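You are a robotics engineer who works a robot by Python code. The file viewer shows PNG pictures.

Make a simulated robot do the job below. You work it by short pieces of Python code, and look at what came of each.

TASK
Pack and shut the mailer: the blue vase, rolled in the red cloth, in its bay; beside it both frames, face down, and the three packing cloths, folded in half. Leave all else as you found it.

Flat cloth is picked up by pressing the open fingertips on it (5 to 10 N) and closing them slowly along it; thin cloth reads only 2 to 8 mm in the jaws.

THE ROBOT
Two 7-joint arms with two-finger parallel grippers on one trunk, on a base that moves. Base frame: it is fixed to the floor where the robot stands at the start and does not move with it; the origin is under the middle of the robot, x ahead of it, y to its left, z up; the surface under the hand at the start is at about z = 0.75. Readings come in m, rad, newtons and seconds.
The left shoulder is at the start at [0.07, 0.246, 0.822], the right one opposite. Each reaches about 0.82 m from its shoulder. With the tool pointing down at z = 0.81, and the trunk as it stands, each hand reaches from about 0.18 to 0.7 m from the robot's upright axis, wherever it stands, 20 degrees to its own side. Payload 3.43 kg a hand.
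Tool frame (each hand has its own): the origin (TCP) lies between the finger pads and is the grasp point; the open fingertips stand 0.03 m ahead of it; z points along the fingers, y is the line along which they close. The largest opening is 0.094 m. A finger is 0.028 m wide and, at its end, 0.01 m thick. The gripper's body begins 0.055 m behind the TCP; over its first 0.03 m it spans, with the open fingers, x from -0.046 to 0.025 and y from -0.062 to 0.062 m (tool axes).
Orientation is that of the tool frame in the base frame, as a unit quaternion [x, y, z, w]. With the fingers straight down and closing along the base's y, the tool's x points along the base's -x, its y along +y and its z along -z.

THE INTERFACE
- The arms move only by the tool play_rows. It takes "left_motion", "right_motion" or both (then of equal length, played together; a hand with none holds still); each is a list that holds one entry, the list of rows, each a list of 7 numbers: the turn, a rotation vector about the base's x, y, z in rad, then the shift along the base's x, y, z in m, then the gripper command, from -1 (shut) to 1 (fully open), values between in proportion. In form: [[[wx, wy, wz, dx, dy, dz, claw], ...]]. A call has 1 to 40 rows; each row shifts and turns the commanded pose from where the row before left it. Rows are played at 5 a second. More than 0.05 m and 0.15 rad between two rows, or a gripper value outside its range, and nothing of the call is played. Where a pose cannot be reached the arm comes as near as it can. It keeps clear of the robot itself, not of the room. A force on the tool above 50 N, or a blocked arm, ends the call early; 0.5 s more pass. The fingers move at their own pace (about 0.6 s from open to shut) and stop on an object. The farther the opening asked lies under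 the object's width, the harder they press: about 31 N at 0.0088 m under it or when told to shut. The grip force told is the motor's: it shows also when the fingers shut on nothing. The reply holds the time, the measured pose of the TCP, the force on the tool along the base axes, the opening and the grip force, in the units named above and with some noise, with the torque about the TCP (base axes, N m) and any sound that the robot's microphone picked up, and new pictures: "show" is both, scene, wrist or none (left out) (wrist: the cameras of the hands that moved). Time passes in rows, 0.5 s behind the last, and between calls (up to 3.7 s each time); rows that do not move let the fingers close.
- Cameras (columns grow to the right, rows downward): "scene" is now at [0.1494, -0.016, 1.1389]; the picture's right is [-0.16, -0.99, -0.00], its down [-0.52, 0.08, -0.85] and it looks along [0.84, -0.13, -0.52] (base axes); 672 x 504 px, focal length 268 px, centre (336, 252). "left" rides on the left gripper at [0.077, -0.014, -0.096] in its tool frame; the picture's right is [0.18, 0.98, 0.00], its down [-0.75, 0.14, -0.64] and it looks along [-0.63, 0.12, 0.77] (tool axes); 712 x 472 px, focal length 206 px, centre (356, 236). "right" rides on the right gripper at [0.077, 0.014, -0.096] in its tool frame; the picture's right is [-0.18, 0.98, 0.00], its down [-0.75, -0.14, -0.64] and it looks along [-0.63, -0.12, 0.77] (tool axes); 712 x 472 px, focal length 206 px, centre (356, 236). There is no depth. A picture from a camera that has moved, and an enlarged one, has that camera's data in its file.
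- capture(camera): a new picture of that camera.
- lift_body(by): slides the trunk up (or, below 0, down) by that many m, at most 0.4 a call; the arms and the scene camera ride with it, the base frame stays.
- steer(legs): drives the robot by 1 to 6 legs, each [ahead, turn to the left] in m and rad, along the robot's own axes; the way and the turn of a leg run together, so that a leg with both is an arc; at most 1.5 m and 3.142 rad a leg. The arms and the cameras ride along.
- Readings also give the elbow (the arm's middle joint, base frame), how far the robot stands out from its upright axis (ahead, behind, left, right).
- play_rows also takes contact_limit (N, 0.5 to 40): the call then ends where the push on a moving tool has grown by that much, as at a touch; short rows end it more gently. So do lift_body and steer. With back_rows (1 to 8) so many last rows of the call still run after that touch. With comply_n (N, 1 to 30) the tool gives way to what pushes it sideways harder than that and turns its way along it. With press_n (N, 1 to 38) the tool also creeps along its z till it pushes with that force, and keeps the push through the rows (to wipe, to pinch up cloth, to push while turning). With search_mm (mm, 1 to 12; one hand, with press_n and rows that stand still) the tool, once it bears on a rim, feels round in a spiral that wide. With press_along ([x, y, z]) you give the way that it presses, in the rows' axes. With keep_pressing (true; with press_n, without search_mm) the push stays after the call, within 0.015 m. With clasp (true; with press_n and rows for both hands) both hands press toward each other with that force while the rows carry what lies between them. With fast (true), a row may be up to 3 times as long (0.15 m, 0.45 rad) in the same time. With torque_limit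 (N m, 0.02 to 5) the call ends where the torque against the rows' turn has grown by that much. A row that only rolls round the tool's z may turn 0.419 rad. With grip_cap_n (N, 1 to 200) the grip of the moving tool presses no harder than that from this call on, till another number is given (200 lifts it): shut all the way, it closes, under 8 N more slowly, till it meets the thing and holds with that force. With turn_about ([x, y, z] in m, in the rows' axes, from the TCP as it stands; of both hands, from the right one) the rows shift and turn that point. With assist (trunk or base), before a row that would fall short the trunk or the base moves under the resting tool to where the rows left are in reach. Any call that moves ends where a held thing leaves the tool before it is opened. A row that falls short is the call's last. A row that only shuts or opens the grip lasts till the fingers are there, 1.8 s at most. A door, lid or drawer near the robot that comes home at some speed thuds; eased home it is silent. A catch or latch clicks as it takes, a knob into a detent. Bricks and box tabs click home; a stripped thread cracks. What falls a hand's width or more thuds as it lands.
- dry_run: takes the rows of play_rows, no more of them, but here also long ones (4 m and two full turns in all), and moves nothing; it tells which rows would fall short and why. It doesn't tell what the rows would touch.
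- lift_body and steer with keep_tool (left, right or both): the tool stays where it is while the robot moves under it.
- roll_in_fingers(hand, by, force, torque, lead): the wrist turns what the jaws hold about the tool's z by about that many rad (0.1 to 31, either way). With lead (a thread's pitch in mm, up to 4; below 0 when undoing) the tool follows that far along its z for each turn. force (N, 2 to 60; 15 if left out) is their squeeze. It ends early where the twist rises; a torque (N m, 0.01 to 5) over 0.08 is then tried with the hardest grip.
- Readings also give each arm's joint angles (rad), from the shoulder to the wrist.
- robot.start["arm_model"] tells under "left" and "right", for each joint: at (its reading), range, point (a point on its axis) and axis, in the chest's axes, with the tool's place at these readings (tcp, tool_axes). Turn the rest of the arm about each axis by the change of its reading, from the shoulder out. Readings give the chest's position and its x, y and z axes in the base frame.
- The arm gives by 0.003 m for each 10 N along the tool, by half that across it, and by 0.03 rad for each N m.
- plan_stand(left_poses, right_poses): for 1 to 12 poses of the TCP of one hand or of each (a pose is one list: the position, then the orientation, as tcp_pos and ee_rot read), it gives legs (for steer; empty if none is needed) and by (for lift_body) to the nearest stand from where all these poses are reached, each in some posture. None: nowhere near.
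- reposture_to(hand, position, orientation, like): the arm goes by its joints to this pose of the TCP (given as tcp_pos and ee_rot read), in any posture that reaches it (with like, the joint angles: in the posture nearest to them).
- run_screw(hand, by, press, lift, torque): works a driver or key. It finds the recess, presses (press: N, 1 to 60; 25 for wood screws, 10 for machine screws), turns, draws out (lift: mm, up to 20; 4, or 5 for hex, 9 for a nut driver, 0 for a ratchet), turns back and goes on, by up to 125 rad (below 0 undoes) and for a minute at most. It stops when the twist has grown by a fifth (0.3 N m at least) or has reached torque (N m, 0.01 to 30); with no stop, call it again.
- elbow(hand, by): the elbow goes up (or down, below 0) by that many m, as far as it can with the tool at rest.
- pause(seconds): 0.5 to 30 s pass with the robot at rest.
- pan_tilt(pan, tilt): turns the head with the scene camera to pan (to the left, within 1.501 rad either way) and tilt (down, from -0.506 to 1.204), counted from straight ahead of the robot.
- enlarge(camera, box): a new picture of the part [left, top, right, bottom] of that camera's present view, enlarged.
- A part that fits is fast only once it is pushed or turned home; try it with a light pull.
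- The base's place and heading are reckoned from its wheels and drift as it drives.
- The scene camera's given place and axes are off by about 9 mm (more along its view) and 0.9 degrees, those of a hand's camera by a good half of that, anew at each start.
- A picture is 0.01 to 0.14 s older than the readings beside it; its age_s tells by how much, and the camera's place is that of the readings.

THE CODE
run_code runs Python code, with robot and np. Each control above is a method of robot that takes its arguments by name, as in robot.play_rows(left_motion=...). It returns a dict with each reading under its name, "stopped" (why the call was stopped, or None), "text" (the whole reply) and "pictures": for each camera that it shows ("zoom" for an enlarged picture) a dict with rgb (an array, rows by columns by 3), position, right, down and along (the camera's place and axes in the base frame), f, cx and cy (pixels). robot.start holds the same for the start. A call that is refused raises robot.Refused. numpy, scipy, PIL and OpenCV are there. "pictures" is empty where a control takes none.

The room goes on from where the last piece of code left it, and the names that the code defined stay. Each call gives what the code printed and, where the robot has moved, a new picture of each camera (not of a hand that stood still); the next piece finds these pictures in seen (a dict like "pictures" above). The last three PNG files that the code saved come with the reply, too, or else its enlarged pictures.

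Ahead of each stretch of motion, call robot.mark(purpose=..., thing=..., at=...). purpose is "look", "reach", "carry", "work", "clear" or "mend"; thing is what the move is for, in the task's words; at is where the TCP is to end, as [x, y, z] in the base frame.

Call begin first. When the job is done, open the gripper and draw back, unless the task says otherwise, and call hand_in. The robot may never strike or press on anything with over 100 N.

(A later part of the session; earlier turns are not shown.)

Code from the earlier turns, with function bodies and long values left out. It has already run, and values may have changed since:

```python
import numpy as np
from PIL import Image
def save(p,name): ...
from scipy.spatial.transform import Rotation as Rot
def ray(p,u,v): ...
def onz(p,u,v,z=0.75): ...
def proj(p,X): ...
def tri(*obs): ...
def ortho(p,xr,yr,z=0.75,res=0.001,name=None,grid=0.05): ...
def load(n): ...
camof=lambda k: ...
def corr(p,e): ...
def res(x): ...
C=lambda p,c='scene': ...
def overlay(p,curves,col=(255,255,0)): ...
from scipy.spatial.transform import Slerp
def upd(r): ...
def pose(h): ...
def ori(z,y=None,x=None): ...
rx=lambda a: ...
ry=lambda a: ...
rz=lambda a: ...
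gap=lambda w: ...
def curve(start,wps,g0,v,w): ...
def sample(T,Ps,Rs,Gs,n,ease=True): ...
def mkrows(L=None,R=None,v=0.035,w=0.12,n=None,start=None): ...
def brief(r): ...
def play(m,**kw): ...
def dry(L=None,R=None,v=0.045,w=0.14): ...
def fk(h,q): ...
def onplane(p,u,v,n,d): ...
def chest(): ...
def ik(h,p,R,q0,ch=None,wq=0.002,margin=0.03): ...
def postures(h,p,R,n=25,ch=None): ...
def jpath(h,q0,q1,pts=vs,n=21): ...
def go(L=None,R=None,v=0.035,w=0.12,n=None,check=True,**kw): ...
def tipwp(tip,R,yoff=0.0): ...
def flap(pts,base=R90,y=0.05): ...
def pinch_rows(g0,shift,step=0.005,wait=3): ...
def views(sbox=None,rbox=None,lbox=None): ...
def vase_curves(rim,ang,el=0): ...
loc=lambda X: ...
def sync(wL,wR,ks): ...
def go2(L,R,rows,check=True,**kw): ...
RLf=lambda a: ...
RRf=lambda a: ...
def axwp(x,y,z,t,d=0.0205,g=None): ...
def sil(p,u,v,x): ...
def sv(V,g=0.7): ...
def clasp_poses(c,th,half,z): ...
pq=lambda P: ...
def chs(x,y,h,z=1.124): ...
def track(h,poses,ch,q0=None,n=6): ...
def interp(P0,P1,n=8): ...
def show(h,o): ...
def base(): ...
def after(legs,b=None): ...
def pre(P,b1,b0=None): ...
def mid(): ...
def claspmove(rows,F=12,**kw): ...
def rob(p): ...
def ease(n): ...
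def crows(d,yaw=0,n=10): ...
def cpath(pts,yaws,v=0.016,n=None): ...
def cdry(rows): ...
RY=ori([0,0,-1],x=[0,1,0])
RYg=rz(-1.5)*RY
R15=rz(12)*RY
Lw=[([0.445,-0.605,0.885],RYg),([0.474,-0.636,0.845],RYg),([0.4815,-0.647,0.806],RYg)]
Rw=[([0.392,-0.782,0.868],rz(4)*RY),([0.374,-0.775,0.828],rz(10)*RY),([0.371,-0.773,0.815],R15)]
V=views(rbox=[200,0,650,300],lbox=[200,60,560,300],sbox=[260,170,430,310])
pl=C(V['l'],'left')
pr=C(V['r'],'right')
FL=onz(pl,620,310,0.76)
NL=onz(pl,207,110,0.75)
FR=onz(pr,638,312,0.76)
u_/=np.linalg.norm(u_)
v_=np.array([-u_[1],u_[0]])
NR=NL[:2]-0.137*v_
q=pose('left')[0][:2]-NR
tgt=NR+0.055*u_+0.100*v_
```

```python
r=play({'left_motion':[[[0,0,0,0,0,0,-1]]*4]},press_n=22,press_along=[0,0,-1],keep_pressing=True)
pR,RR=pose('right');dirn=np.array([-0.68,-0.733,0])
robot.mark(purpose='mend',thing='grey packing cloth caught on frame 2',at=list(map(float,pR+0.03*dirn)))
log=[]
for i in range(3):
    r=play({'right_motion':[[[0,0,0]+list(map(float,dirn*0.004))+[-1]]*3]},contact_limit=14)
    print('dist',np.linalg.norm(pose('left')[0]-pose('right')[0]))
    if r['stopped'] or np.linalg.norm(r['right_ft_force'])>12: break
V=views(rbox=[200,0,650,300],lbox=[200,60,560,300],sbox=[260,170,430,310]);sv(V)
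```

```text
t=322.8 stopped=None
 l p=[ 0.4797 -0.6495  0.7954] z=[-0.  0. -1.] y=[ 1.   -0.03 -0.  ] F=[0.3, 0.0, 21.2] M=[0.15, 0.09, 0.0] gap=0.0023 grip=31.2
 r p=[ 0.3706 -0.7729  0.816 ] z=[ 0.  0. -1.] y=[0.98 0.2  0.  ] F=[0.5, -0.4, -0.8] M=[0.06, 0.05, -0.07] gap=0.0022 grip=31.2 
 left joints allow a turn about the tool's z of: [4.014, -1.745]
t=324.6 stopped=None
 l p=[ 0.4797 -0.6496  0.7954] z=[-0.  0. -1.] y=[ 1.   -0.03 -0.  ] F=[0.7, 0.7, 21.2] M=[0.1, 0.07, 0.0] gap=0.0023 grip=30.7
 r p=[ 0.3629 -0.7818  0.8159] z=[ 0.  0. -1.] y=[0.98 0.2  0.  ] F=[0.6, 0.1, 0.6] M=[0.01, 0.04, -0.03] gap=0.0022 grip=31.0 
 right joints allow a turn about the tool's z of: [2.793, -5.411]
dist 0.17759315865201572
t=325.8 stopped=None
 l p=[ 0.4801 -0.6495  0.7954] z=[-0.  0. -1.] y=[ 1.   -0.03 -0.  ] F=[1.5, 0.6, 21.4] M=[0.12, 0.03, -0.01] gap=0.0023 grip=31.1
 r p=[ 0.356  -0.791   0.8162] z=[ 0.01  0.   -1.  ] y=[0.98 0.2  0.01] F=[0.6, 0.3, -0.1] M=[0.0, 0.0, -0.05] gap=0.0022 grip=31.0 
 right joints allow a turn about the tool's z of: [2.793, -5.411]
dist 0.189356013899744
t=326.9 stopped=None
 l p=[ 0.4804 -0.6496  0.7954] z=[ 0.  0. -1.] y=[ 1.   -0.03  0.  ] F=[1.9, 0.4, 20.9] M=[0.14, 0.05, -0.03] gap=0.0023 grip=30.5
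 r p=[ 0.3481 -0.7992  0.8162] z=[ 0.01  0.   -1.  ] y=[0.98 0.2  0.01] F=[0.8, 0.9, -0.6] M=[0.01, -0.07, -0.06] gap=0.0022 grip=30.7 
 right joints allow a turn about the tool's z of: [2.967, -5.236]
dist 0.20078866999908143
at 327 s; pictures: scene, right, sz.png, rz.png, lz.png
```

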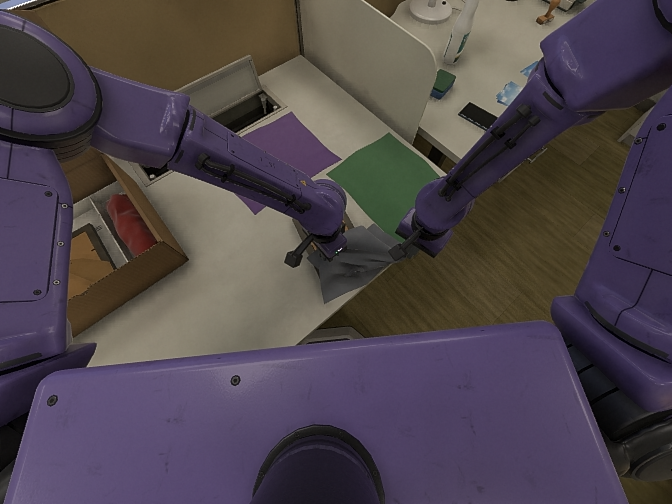

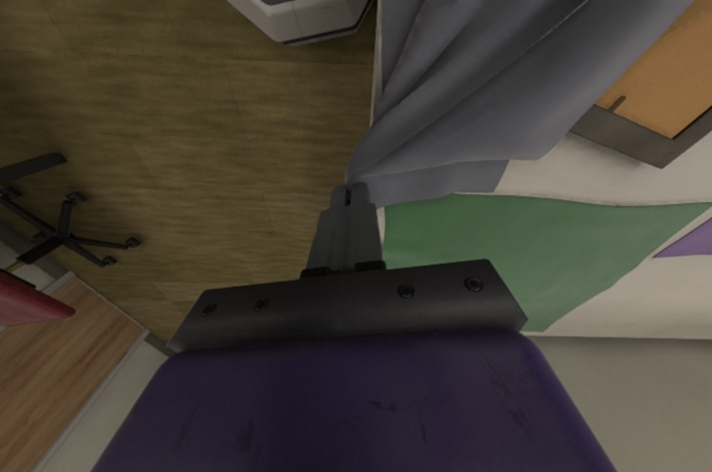

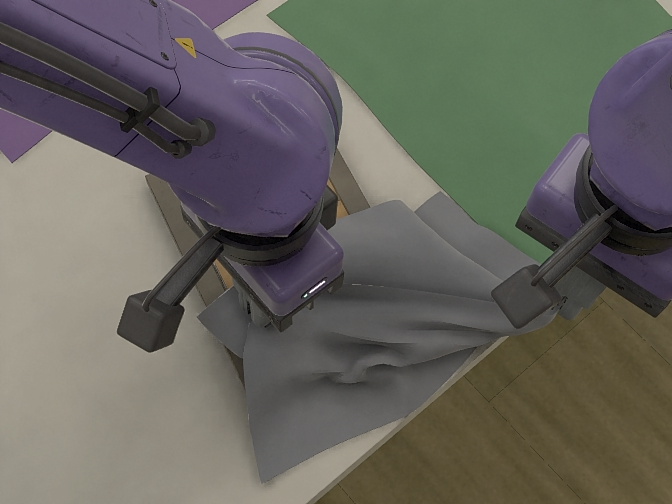

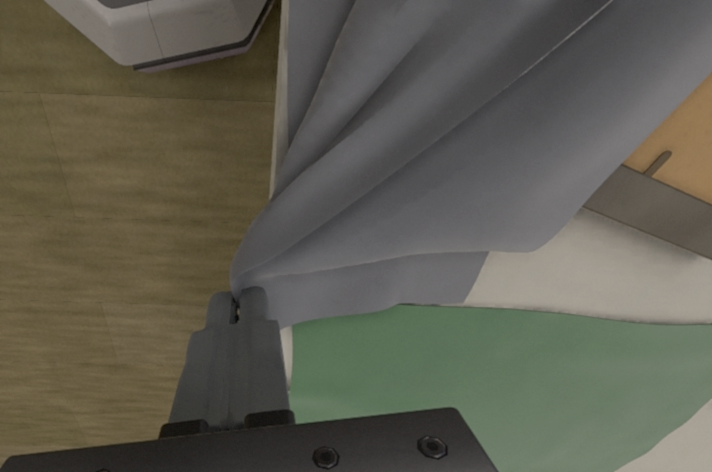

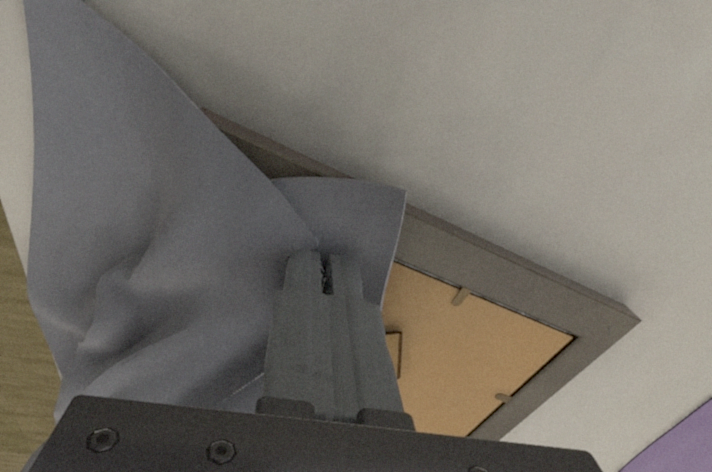

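```python
robot.mark(purpose='mend',thing='grey packing cloth caught on frame 2',at=[0.37,-0.77,0.908])
r=go(R=[([0.356,-0.789,0.865],R15),([0.37,-0.771,0.908],R15)],v=0.006,contact_limit=7)
print('dist',np.linalg.norm(pose('left')[0]-pose('right')[0]))
V=views(rbox=[250,0,650,270],lbox=[260,110,520,290],sbox=[280,190,430,310]);sv(V)
```

```text
t=332.3 stopped=None
 l p=[ 0.4799 -0.6502  0.7954] z=[-0.   -0.01 -1.  ] y=[ 1.   -0.03 -0.  ] F=[-0.4, -1.1, 20.9] M=[-0.02, 0.1, -0.08] gap=0.0023 grip=31.5
 r p=[ 0.3702 -0.771   0.9069] z=[-0.01 -0.   -1.  ] y=[ 0.98  0.21 -0.01] F=[3.4, 2.2, -4.1] M=[0.01, -0.09, -0.1] gap=0.0022 grip=31.1 
 right joints allow a turn about the tool's z of: [2.269, -5.585]
dist 0.19763344858601242
at 333 s; pictures: scene, right, sz.png, rz.png, lz.png
```

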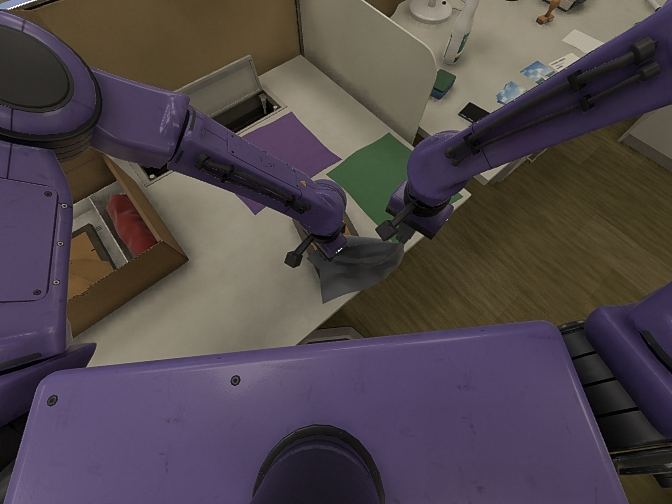

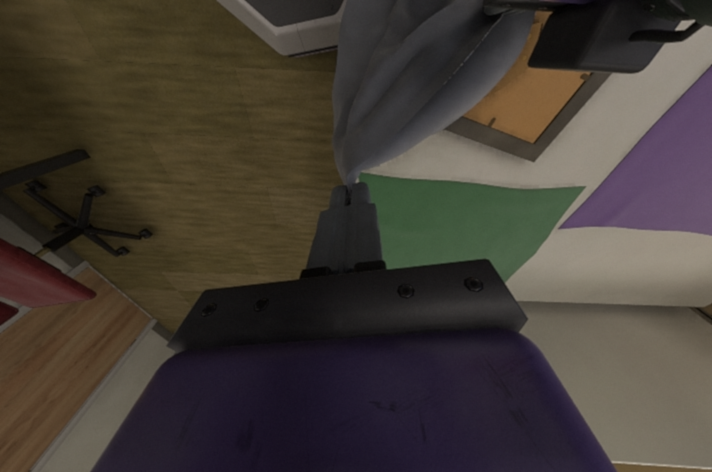

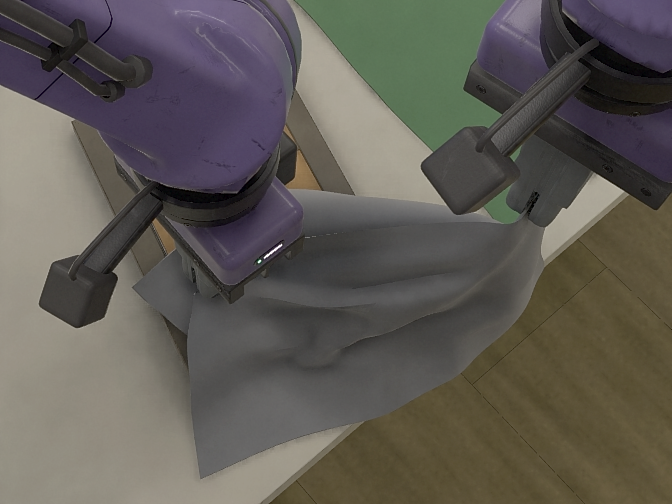

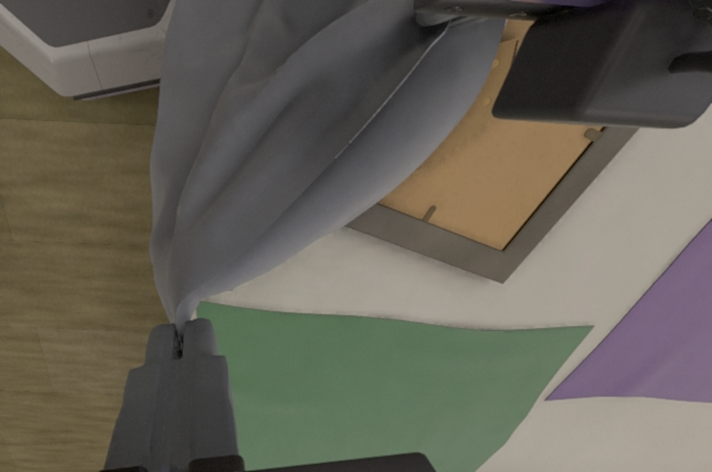

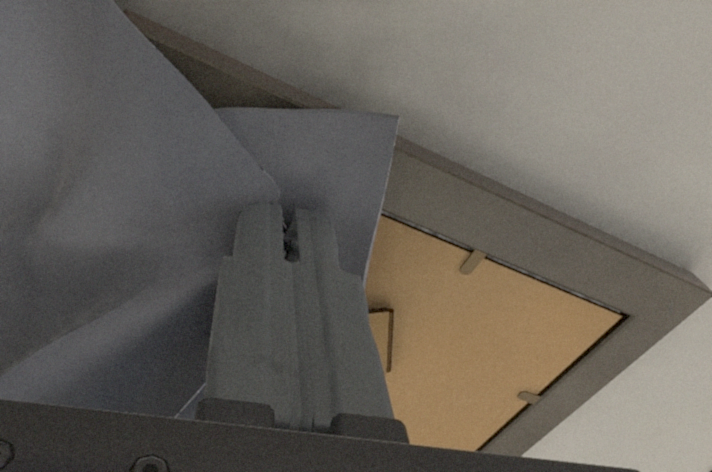

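```python
robot.mark(purpose='carry',thing='grey packing cloth',at=[0.41,-0.79,0.915])
Lw=[([0.478,-0.648,0.825],RYg),([0.462,-0.625,0.875],RYg),([0.44,-0.60,0.915],RYg)]
Rw=[([0.376,-0.772,0.905],R15),([0.392,-0.782,0.91],rz(4)*RY),([0.41,-0.797,0.915],rz(-4)*RY)]
r=go2(Lw,Rw,[3,3,3])
V=views(rbox=[250,0,650,270],lbox=[260,110,520,290],sbox=[280,190,430,310]);sv(V)
```

```text
t=335.8 stopped=None
 l p=[ 0.4407 -0.599   0.9063] z=[ 0.    0.01 -1.  ] y=[ 1.   -0.03 -0.  ] F=[-0.1, -0.3, -0.6] M=[0.03, -0.02, -0.02] gap=0.0023 grip=31.1
 r p=[ 0.4089 -0.7977  0.916 ] z=[ 0.  0. -1.] y=[ 1.   -0.07  0.  ] F=[-0.8, 0.1, 0.4] M=[-0.01, -0.1, 0.06] gap=0.0022 grip=30.5 
 left joints allow a turn about the tool's z of: [4.887, -2.793] | right joints allow a turn about the tool's z of: [1.92, -5.76]
at 336 s; pictures: scene, right, left, sz.png, rz.png, lz.png
```

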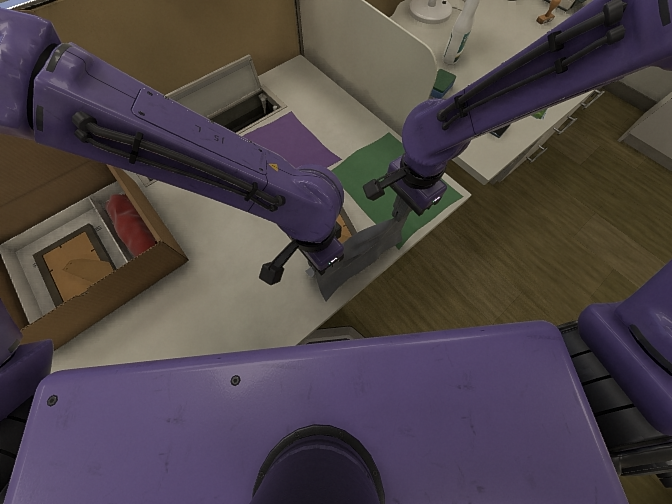

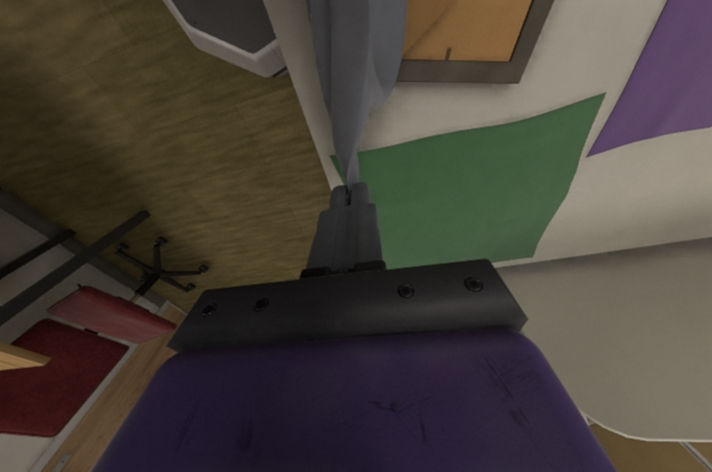

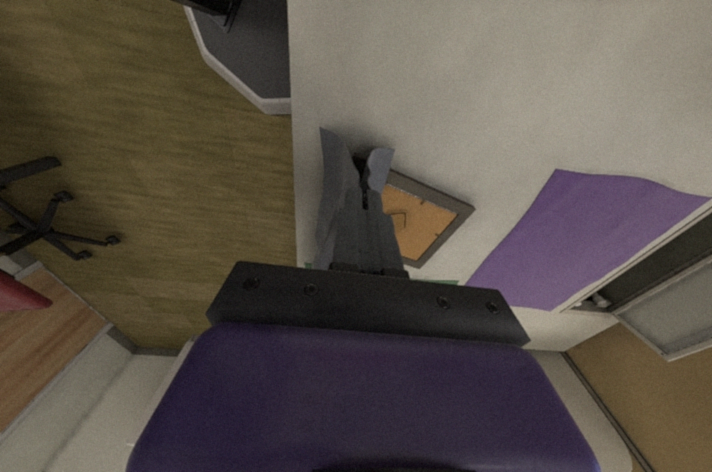

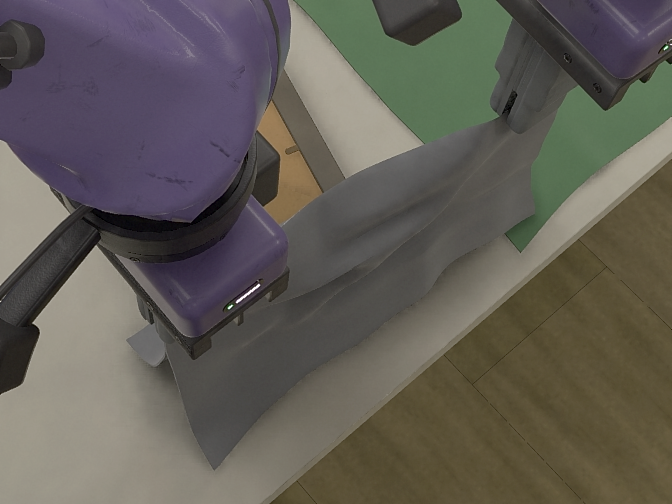

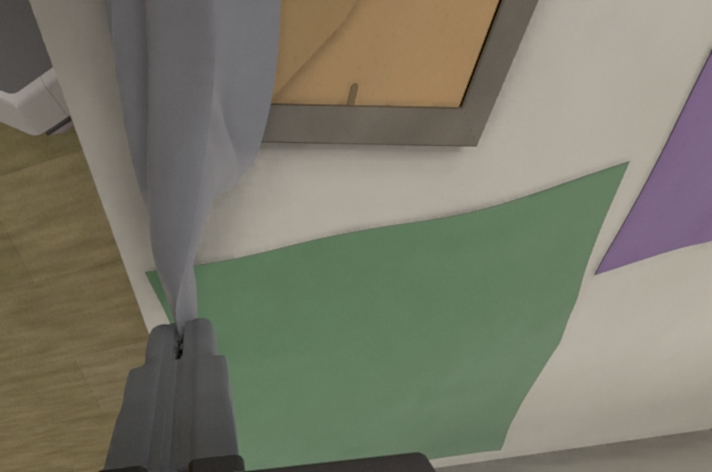

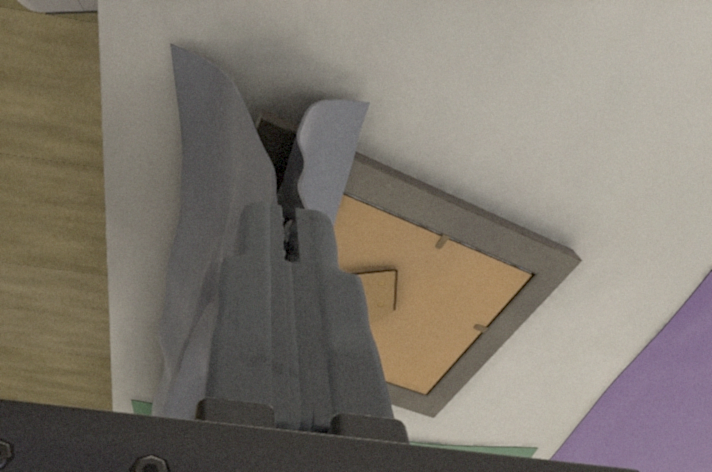

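```python
sc=C(seen['scene'])
print('box FRtop',onz(sc,140,264,0.864),'FRbot',onz(sc,188,261,0.75),'frame1',[onz(sc,u,v,0.767).round(3) for u,v in((34,255),(91,224),(118,272))])
def cloth_poses(m,z,yaw,dist,lean=0):
    e=np.array([np.cos(np.radians(yaw)),np.sin(np.radians(yaw)),0]);m=np.array([m[0],m[1],z-0.03])
    zt=np.array([0,0,-np.cos(np.radians(lean))])+e*np.sin(np.radians(lean));R=ori(zt,x=-e)
    return (m-e*dist/2-0.03*zt,R),(m+e*dist/2-0.03*zt,R)
def r2w(p,b=None):
    b=base() if b is None else b;c,s=np.cos(b[2]),np.sin(b[2]);return np.array([b[0]+c*p[0]-s*p[1],b[1]+s*p[0]+c*p[1]])
legs=[[0.02,0.5],[0.10,0.9]];bB=after(legs);print(bB)
DG=0.204;hd=np.degrees(base()[2])
Lc,Rc=cloth_poses(r2w([0.41,-0.12]),1.06,hd-48,DG,10)
chA=chs(*base()[:2],hd);chB=chs(*bB[:2],np.degrees(bB[2]))
oL=track('left',interp(pose('left'),Lc),chA);oR=track('right',interp(pose('right'),Rc),chA);show('L',oL);show('R',oR)
prevL,prevR=pre(Lc,base(),bB),pre(Rc,base(),bB)
for m_,z in(((0.843,-0.16),1.05),((0.843,-0.09),0.945),((0.843,-0.17),0.865),((0.843,-0.252),0.808)):
    L_,R_=cloth_poses(m_,z,0,DG,15)
    oL=track('left',interp(prevL,L_),chB,oL[-1][0]);oR=track('right',interp(prevR,R_),chB,oR[-1][0]);show('L',oL);show('R',oR);prevL,prevR=L_,R_
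```

```text
box FRtop [ 0.6742 -0.3294  0.864 ] FRbot [ 0.6923 -0.3832  0.75  ] frame1 [array([ 0.936, -0.113,  0.767]), array([ 0.93 , -0.25 ,  0.767]), array([ 0.764, -0.248,  0.767])]
[ 0.3089 -0.4015  0.786 ]
L [ 2.5   0.27  1.2   2.04 -0.52 -1.24  0.98] err 0.000 max 0.000 [ 0.57 -0.33  1.35]
R [ 2.89  0.12  0.3   1.91 -0.1  -1.14  1.63] err 0.000 max 0.000 [ 0.18 -0.75  1.4 ]
L [ 2.25 -0.05  1.15  1.42 -0.57 -1.27  0.83] err 0.000 max 0.000 [ 0.38 -0.04  1.3 ]
R [ 2.5   0.17  0.21  1.37 -0.2  -1.22  1.42] err 0.000 max 0.000 [ 0.7  -0.42  1.34]
L [ 2.06  0.03  1.    1.45 -0.79 -1.07  0.7 ] err 0.000 max 0.000 [ 0.38 -0.    1.25]
R [ 2.16  0.04  0.24  1.11 -0.21 -1.12  1.45] err 0.000 max 0.000 [ 0.72 -0.35  1.26]
L [ 1.99 -0.19  0.92  1.46 -0.93 -0.88  0.88] err 0.000 max 0.000 [ 0.42 -0.05  1.22]
R [ 2.19  0.11  0.12  1.44 -0.4  -0.74  1.4 ] err 0.000 max 0.000 [ 0.73 -0.37  1.27]
L [ 1.82 -0.37  0.95  1.36 -1.13 -0.9   1.12] err 0.000 max 0.000 [ 0.46 -0.09  1.17]
R [ 2.18  0.17 -0.02  1.65 -0.55 -0.45  1.34] err 0.000 max 0.000 [ 0.75 -0.38  1.26]
at 336 s; pictures: none, as the robot has not moved
```

```python
(pL,RL),(pR,RR)=pose('left'),pose('right');print(Lc[0],Rc[0])
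robot.mark(purpose='carry',thing='grey packing cloth',at=[0.945,-0.25,0.81])
r=go2([(pL+[0.002,0,0.05],RL),Lc],[(pR+[0.002,0,0.045],RR),Rc],[3,7])
r=upd(robot.steer(legs=legs));brief(r);print(base())
```

```text
[ 0.4524 -0.6541  1.0595] [ 0.4767 -0.8567  1.0595]
t=338.5 stopped=None
 l p=[ 0.4524 -0.6537  1.0598] z=[ 0.02 -0.18 -0.98] y=[0.99 0.12 0.  ] F=[-0.9, -0.3, -0.2] M=[0.03, -0.14, -0.05] gap=0.0023 grip=31.0
 r p=[ 0.4771 -0.8567  1.0596] z=[ 0.02 -0.17 -0.99] y=[ 0.99  0.12 -0.  ] F=[-0.6, 0.0, 0.4] M=[0.01, -0.05, 0.03] gap=0.0022 grip=30.8 
 left joints allow a turn about the tool's z of: [5.061, -2.618] | right joints allow a turn about the tool's z of: [1.745, -6.109]
t=343.0 stopped=None
 l p=[ 0.5688 -0.1826  1.0601] z=[ 0.18 -0.   -0.98] y=[0.03 1.   0.  ] F=[0.3, -0.5, 0.0] M=[0.07, 0.04, -0.05] gap=0.0022 grip=31.0
 r p=[ 0.7731 -0.1881  1.0592] z=[ 0.17 -0.   -0.99] y=[ 0.02  1.   -0.  ] F=[0.1, -0.6, 0.3] M=[0.06, 0.04, 0.01] gap=0.0022 grip=31.1 
 
[ 0.306  -0.4018  0.81  ]
at 343 s; pictures: scene, right, left
```

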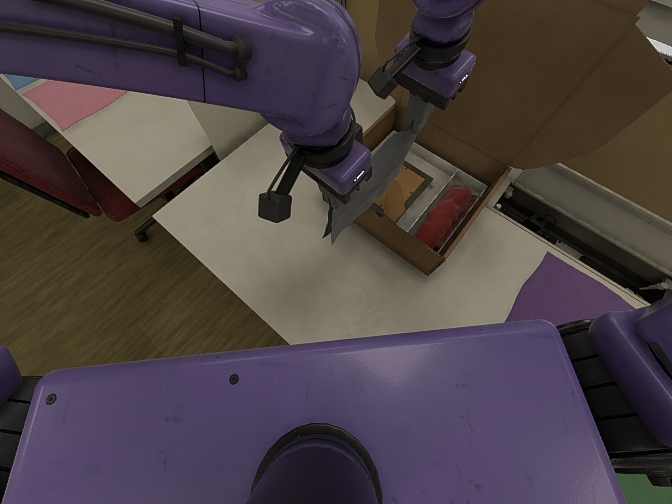

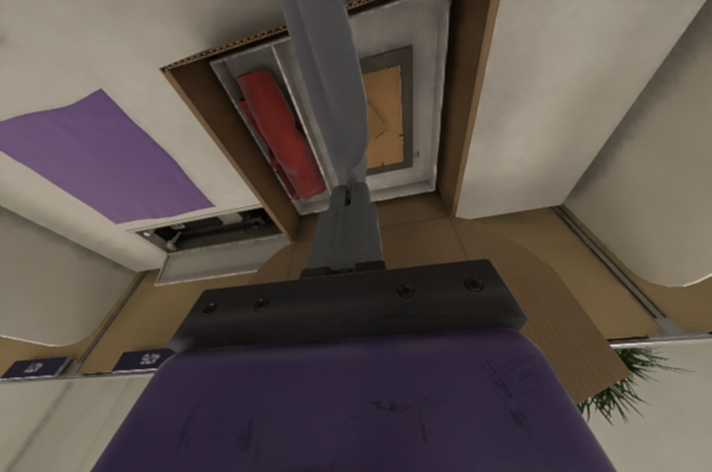

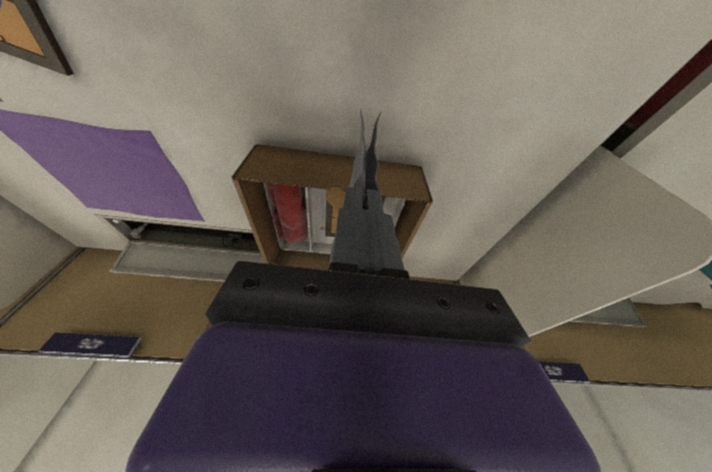

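```python
pr=C(seen['right'],'right');pl=C(seen['left'],'left');sc=C(seen['scene'])
print('trayBL',onz(pr,436,191,0.787),'BR',onz(pr,300,214,0.787),'FR',onz(pr,210,62,0.787),'div',onz(pr,272,43,0.787))
print('FRtop',onz(pr,162,69,0.864),onz(pl,233,177,0.864),onz(sc,428,275,0.864),'FLtop',onz(pl,432,201,0.864),'BLtop',onz(pr,454,217,0.864))
print('frame',onz(pr,412,45,0.767),onz(pr,412,167,0.767))
print('corners',tri((pl,361,110),(sc,332,244)),tri((pl,381,111),(sc,323,237)))
a=ortho(pr,(0.66,1.03),(-0.42,-0.02),z=0.787,res=0.0007,grid=0.05)
Image.fromarray((np.clip((a/255.)**0.7,0,1)*255).astype(np.uint8)).save('a.png')
V=views(sbox=[300,100,450,260]);sv(V)
```

```text
trayBL [ 0.988  -0.0521  0.787 ] BR [ 0.9861 -0.3613  0.787 ] FR [ 0.7027 -0.3647  0.787 ] div [ 0.7026 -0.2759  0.787 ]
FRtop [ 0.6929 -0.3757  0.864 ] [ 0.6928 -0.3729  0.864 ] [ 0.6404 -0.3674  0.864 ] FLtop [ 0.6871 -0.0401  0.864 ] BLtop [ 0.9933 -0.0388  0.864 ]
frame [ 0.7443 -0.0989  0.767 ] [ 0.9315 -0.0988  0.767 ]
corners (array([ 0.5575, -0.1855,  0.8891]), [0.00017098369784504337, 0.00017098369784500432]) (array([ 0.554 , -0.1642,  0.8957]), [0.0011709330460429085, 0.0011709330460427537])
at 344 s; pictures: a.png, sz.png
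```

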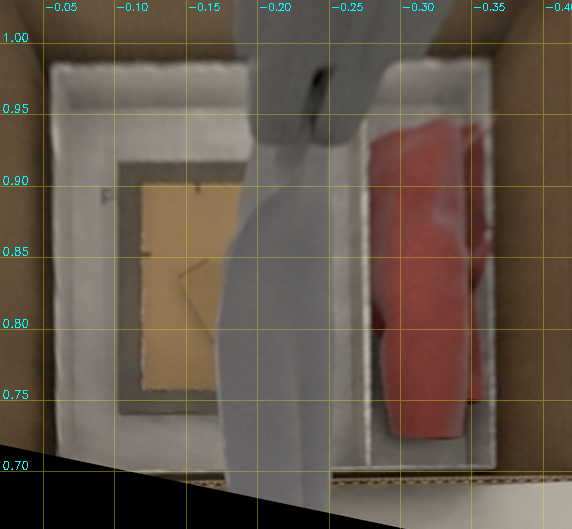

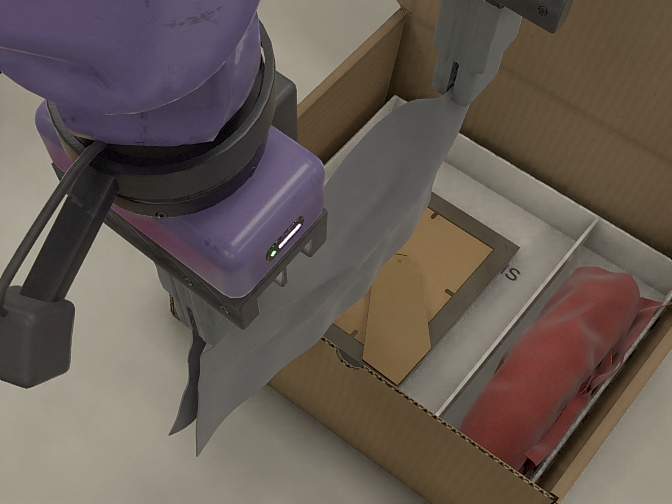

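```python
def cp(mx,y,zt,dist,ll=5,lr=12,yaw=0):
    return cloth_poses((mx,y),zt+0.03,yaw,dist,ll)[0],cloth_poses((mx,y),zt+0.03,yaw,dist,lr)[1]
MX=0.8395
pts=[(0.77,-0.155,1.03),(0.83,-0.105,1.012),(MX,-0.078,0.955),(MX,-0.072,0.903),(MX,-0.102,0.884),(MX,-0.17,0.826),(MX,-0.232,0.781)]
W=[cp(*p_,DG) for p_ in pts]
go2([w[0] for w in W],[w[1] for w in W],[4,3,3,3,3,5,5],check='only')
```

```text
every row is in reach
at 344 s; pictures: scene
```

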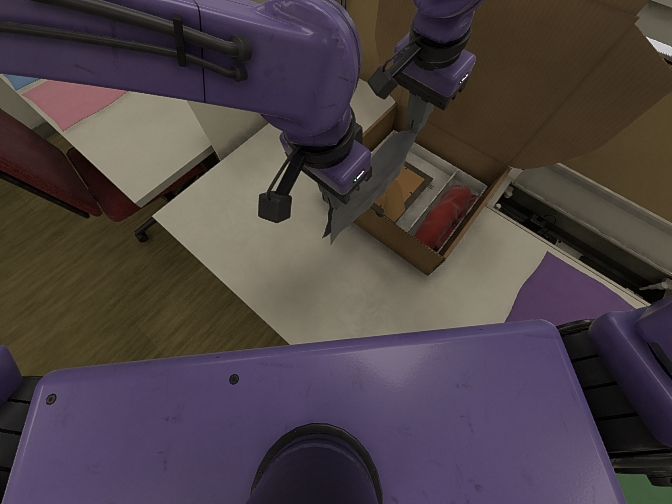

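```python
robot.mark(purpose='carry',thing='grey packing cloth, folded in half',at=list(map(float,W[-1][1][0])))
r=go2([w[0] for w in W[:6]],[w[1] for w in W[:6]],[4,3,3,3,3,5],check=False)
V=views(sbox=[330,110,520,290],rbox=[200,0,650,300]);sv(V)
```

```text
t=349.4 stopped=None
 l p=[ 0.7348 -0.1702  0.856 ] z=[ 0.08  0.   -1.  ] y=[-0.  1. -0.] F=[0.5, -0.6, 0.2] M=[0.09, 0.06, -0.03] gap=0.0022 grip=31.5
 r p=[ 0.935  -0.1709  0.8559] z=[ 0.21  0.   -0.98] y=[-0.  1.  0.] F=[0.2, -0.4, 0.2] M=[0.03, 0.02, 0.02] gap=0.0022 grip=30.3 
 left joints allow a turn about the tool's z of: [4.014, -0.698] | right joints allow a turn about the tool's z of: [2.269, -4.887]
at 350 s; pictures: scene, right, left, sz.png, rz.png
```

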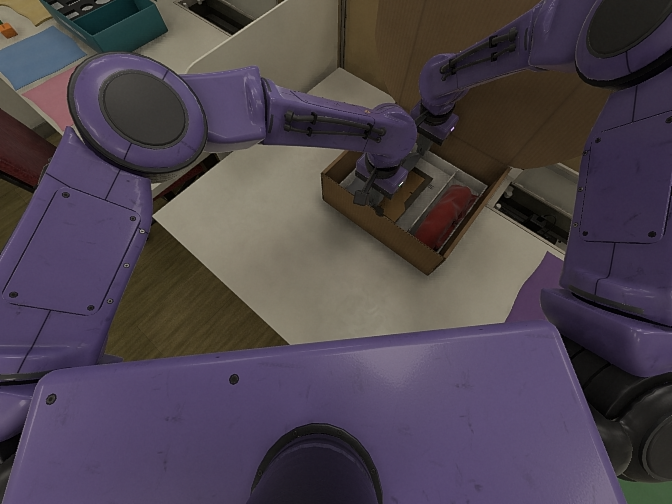

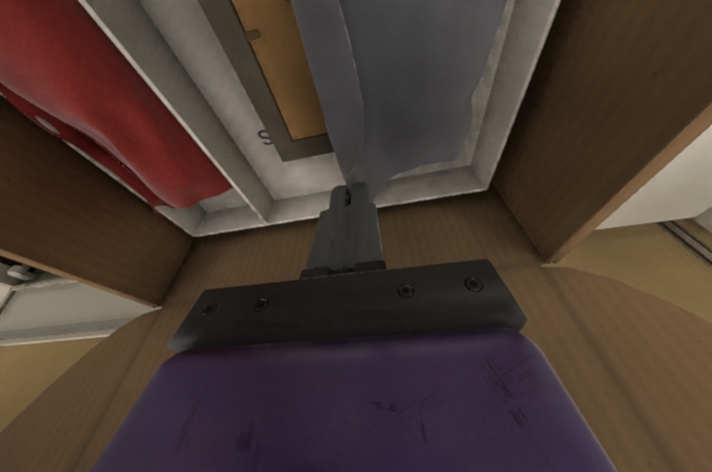

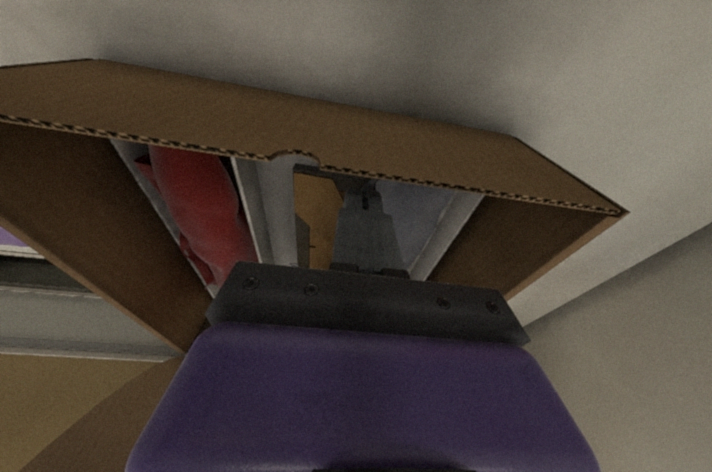

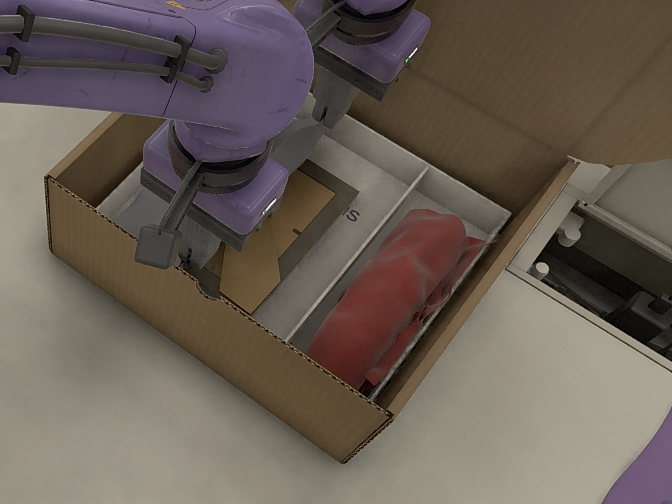

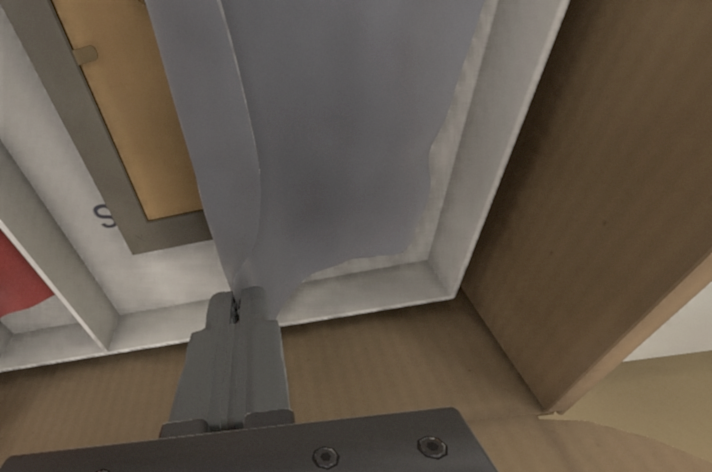

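```python
W2=[cp(MX,-0.21,0.797,DG+0.001),cp(MX,-0.237,0.780,DG+0.001)]
r=go2([w[0] for w in W2],[w[1] for w in W2],[4,4])
V=views(sbox=[330,110,520,290],rbox=[250,0,700,300]);sv(V)
```

```text
t=355.5 stopped=None
 l p=[ 0.7347 -0.2366  0.81  ] z=[ 0.09  0.   -1.  ] y=[0. 1. 0.] F=[0.2, -0.8, 0.2] M=[0.12, 0.02, -0.04] gap=0.0022 grip=30.9
 r p=[ 0.936  -0.2363  0.8087] z=[ 0.21  0.   -0.98] y=[0. 1. 0.] F=[0.5, -0.2, 0.4] M=[0.03, 0.06, 0.02] gap=0.0022 grip=30.7 
 left joints allow a turn about the tool's z of: [4.014, -0.698] | right joints allow a turn about the tool's z of: [2.618, -4.887]
at 356 s; pictures: scene, right, left, sz.png, rz.png
```

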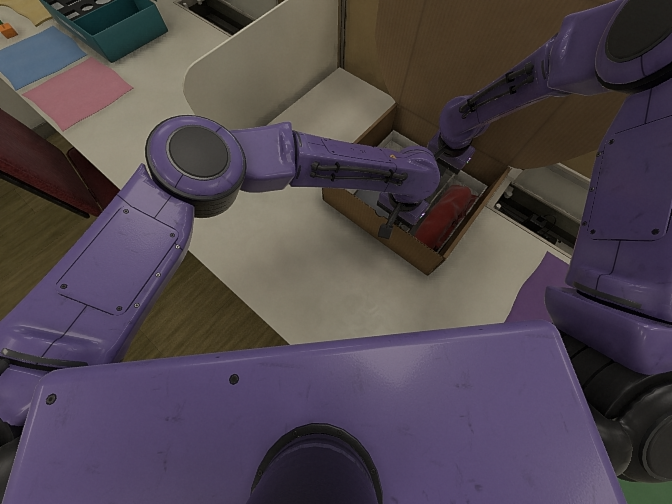

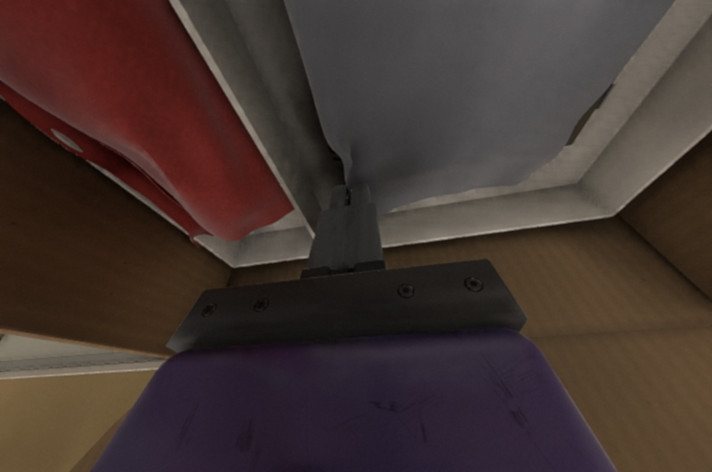

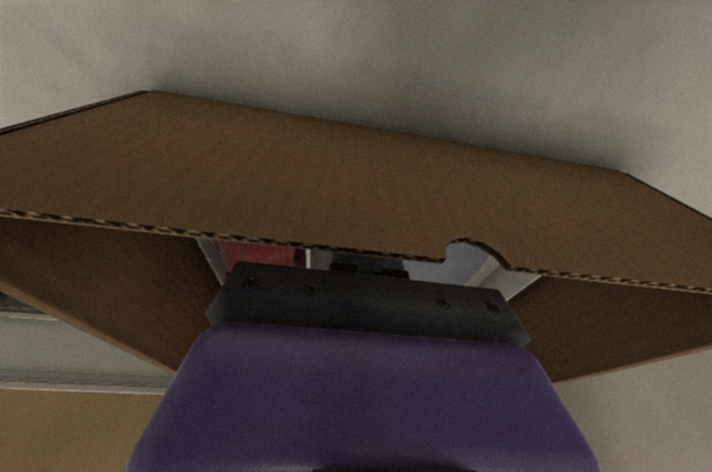

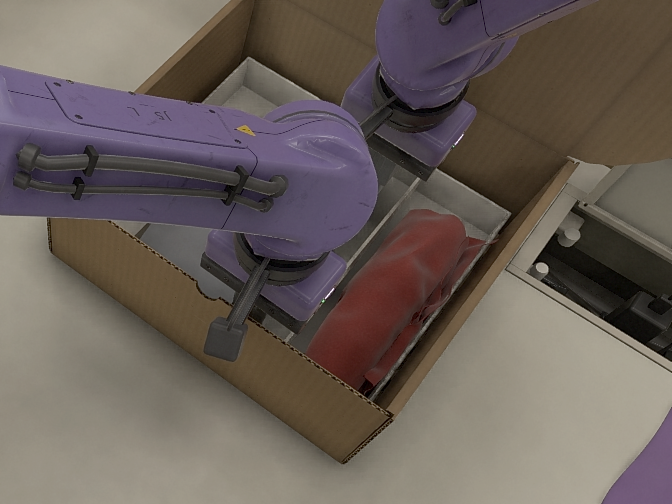

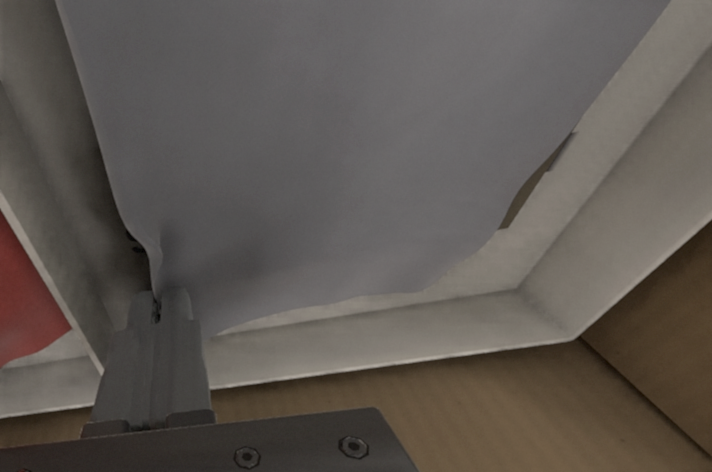

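```python
robot.mark(purpose='clear',thing='grey packing cloth',at=[0.92,-0.24,0.93])
g=gap(0.018)
r=play({h+'_motion':[[[0,0,0,0,0,0,g]]*2] for h in('left','right')})
(pL,RL),(pR,RR)=pose('left'),pose('right')
r=go2([(pL+[0,-0.002,0.03],RL,gap(0.022)),(pL+[-0.005,0.0,0.125],RL,gap(0.035))],[(pR+[-0.004,-0.002,0.03],RR,gap(0.022)),(pR+[-0.025,0.0,0.125],RR,gap(0.035))],[3,4])
V=views(rbox=[200,0,650,300],lbox=[200,40,650,340]);sv(V)
```

```text
t=356.6 stopped=None
 l p=[ 0.734  -0.2375  0.8098] z=[ 0.09  0.   -1.  ] y=[0. 1. 0.] F=[0.5, -0.6, 0.0] M=[0.09, 0.06, -0.03] gap=0.0181 grip=0.1
 r p=[ 0.9362 -0.2364  0.8084] z=[ 0.2   0.   -0.98] y=[0. 1. 0.] F=[0.0, -0.3, 0.1] M=[0.01, -0.01, 0.05] gap=0.0181 grip=0.1 
 left joints allow a turn about the tool's z of: [4.014, -0.698] | right joints allow a turn about the tool's z of: [2.618, -4.887]
t=358.8 stopped=None
 l p=[ 0.7295 -0.2375  0.9354] z=[ 0.09  0.   -1.  ] y=[0. 1. 0.] F=[0.4, -0.9, -0.3] M=[0.12, 0.04, -0.03] gap=0.0332 grip=0.1
 r p=[ 0.9108 -0.2367  0.9338] z=[ 0.21 -0.   -0.98] y=[-0.  1. -0.] F=[0.2, -0.2, -0.3] M=[0.01, 0.0, 0.03] gap=0.0362 grip=0.0 
 left joints allow a turn about the tool's z of: [4.363, -1.222] | right joints allow a turn about the tool's z of: [2.443, -5.061]
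at 359 s; pictures: scene, right, left, rz.png, lz.png
```

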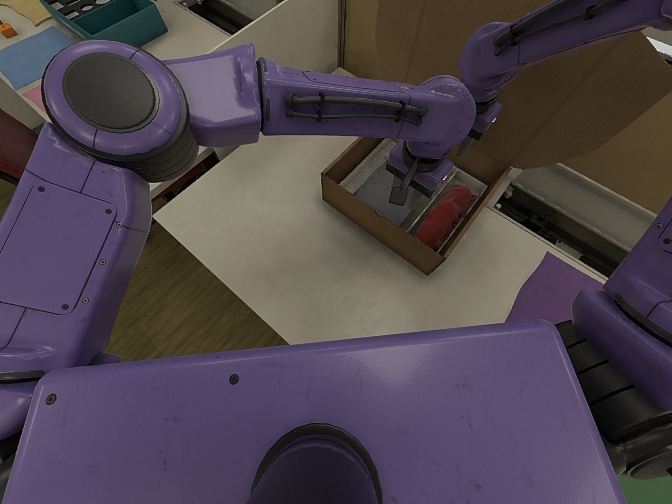

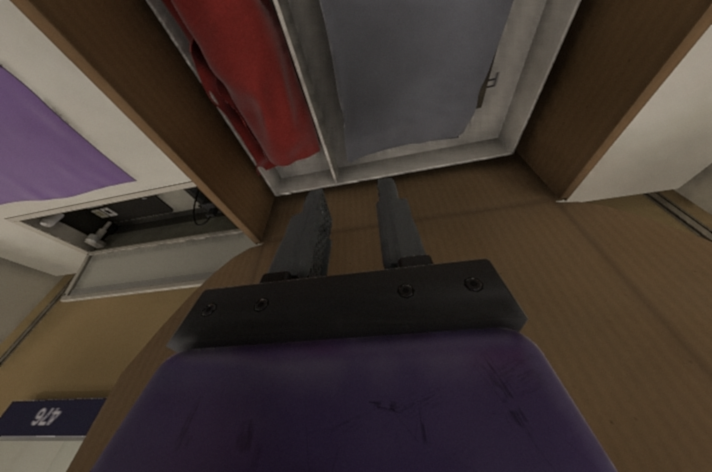

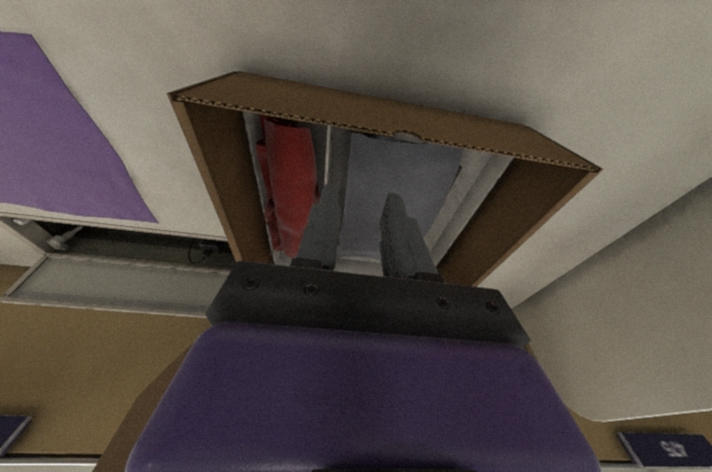

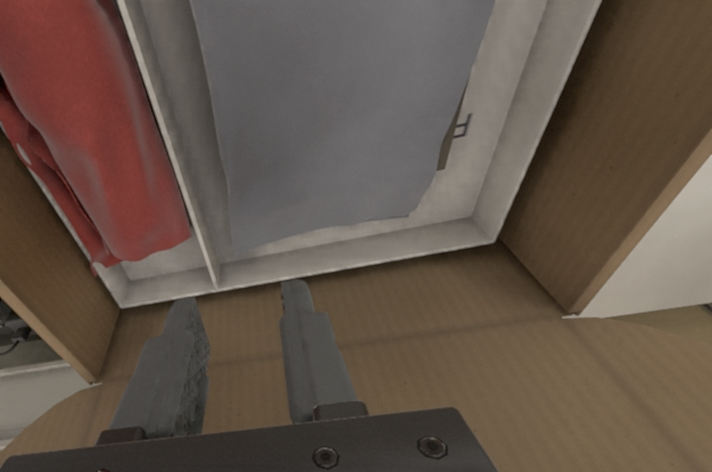

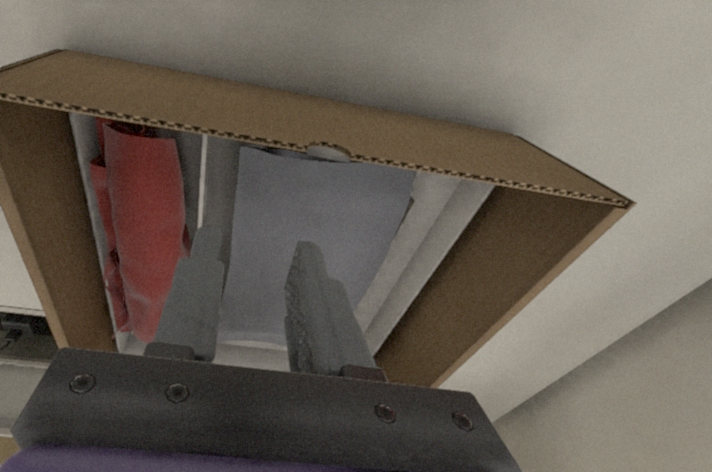

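```python
a=ortho(C(seen['right'],'right'),(0.68,1.01),(-0.30,-0.04),z=0.768,res=0.0006,grid=0.05);b=ortho(C(seen['left'],'left'),(0.68,1.01),(-0.30,-0.04),z=0.768,res=0.0006,grid=0.05)
legs=[[-0.03,-1.52]];bA=after(legs);print(bA)
F2=np.array([0.508,-0.68,0.75]);th2=-15.2
Lq,Rq=clasp_poses(F2,th2,0.10,0.90);Lq=pre(Lq,bA);Rq=pre(Rq,bA);print(Lq[0],Rq[0])
(pL,RL),(pR,RR)=pose('left'),pose('right');g=gap(0.066)
Rm=Slerp([0,1],Rot.concatenate([RR,Rq[1]]));print((Rq[1]*RR.inv()).as_rotvec())
Lm=Slerp([0,1],Rot.concatenate([RL,Lq[1]]))
robot.mark(purpose='reach',thing='frame 2',at=[0.486,-0.76,0.781])
r=go2([([0.64,-0.215,0.94],Lm(0.4),gap(0.05)),([0.565,-0.19,0.925],Lm(0.75),g),(Lq[0],Lq[1],g)],
      [([0.84,-0.24,0.94],Rm(0.35),gap(0.05)),([0.76,-0.24,0.93],Rm(0.7),g),(Rq[0]+[0,0,0.02],Rq[1],g)],[7,7,6])
V=views(sbox=[315,115,515,285])
c_=ortho(C(V['s']),(0.68,1.01),(-0.30,-0.04),z=0.768,res=0.0006,grid=0.05)
Image.fromarray((np.clip((np.hstack([a,b,c_])/255.)**0.7,0,1)*255).astype(np.uint8)).save('a.png');sv(V)
```

```text
[ 0.2788 -0.4032 -0.71  ]
[ 0.4991 -0.1559  0.9   ] [ 0.6892 -0.2181  0.9   ]
[-0.2956  0.0529  2.8093]
t=363.7 stopped=None
 l p=[ 0.4989 -0.1556  0.9   ] z=[ 0. -0. -1.] y=[0.31 0.95 0.  ] F=[-0.4, 0.1, 0.2] M=[-0.02, -0.05, -0.02] gap=0.0652 grip=0.0
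 r p=[ 0.6891 -0.2176  0.9207] z=[-0. -0. -1.] y=[-0.32 -0.95  0.  ] F=[2.0, 3.8, -5.4] M=[-0.44, 0.26, -0.19] gap=0.0662 grip=0.2 
 left joints allow a turn about the tool's z of: [4.712, -3.316] | right joints allow a turn about the tool's z of: [4.363, -2.793]
at 364 s; pictures: scene, right, left, a.png, sz.png
```

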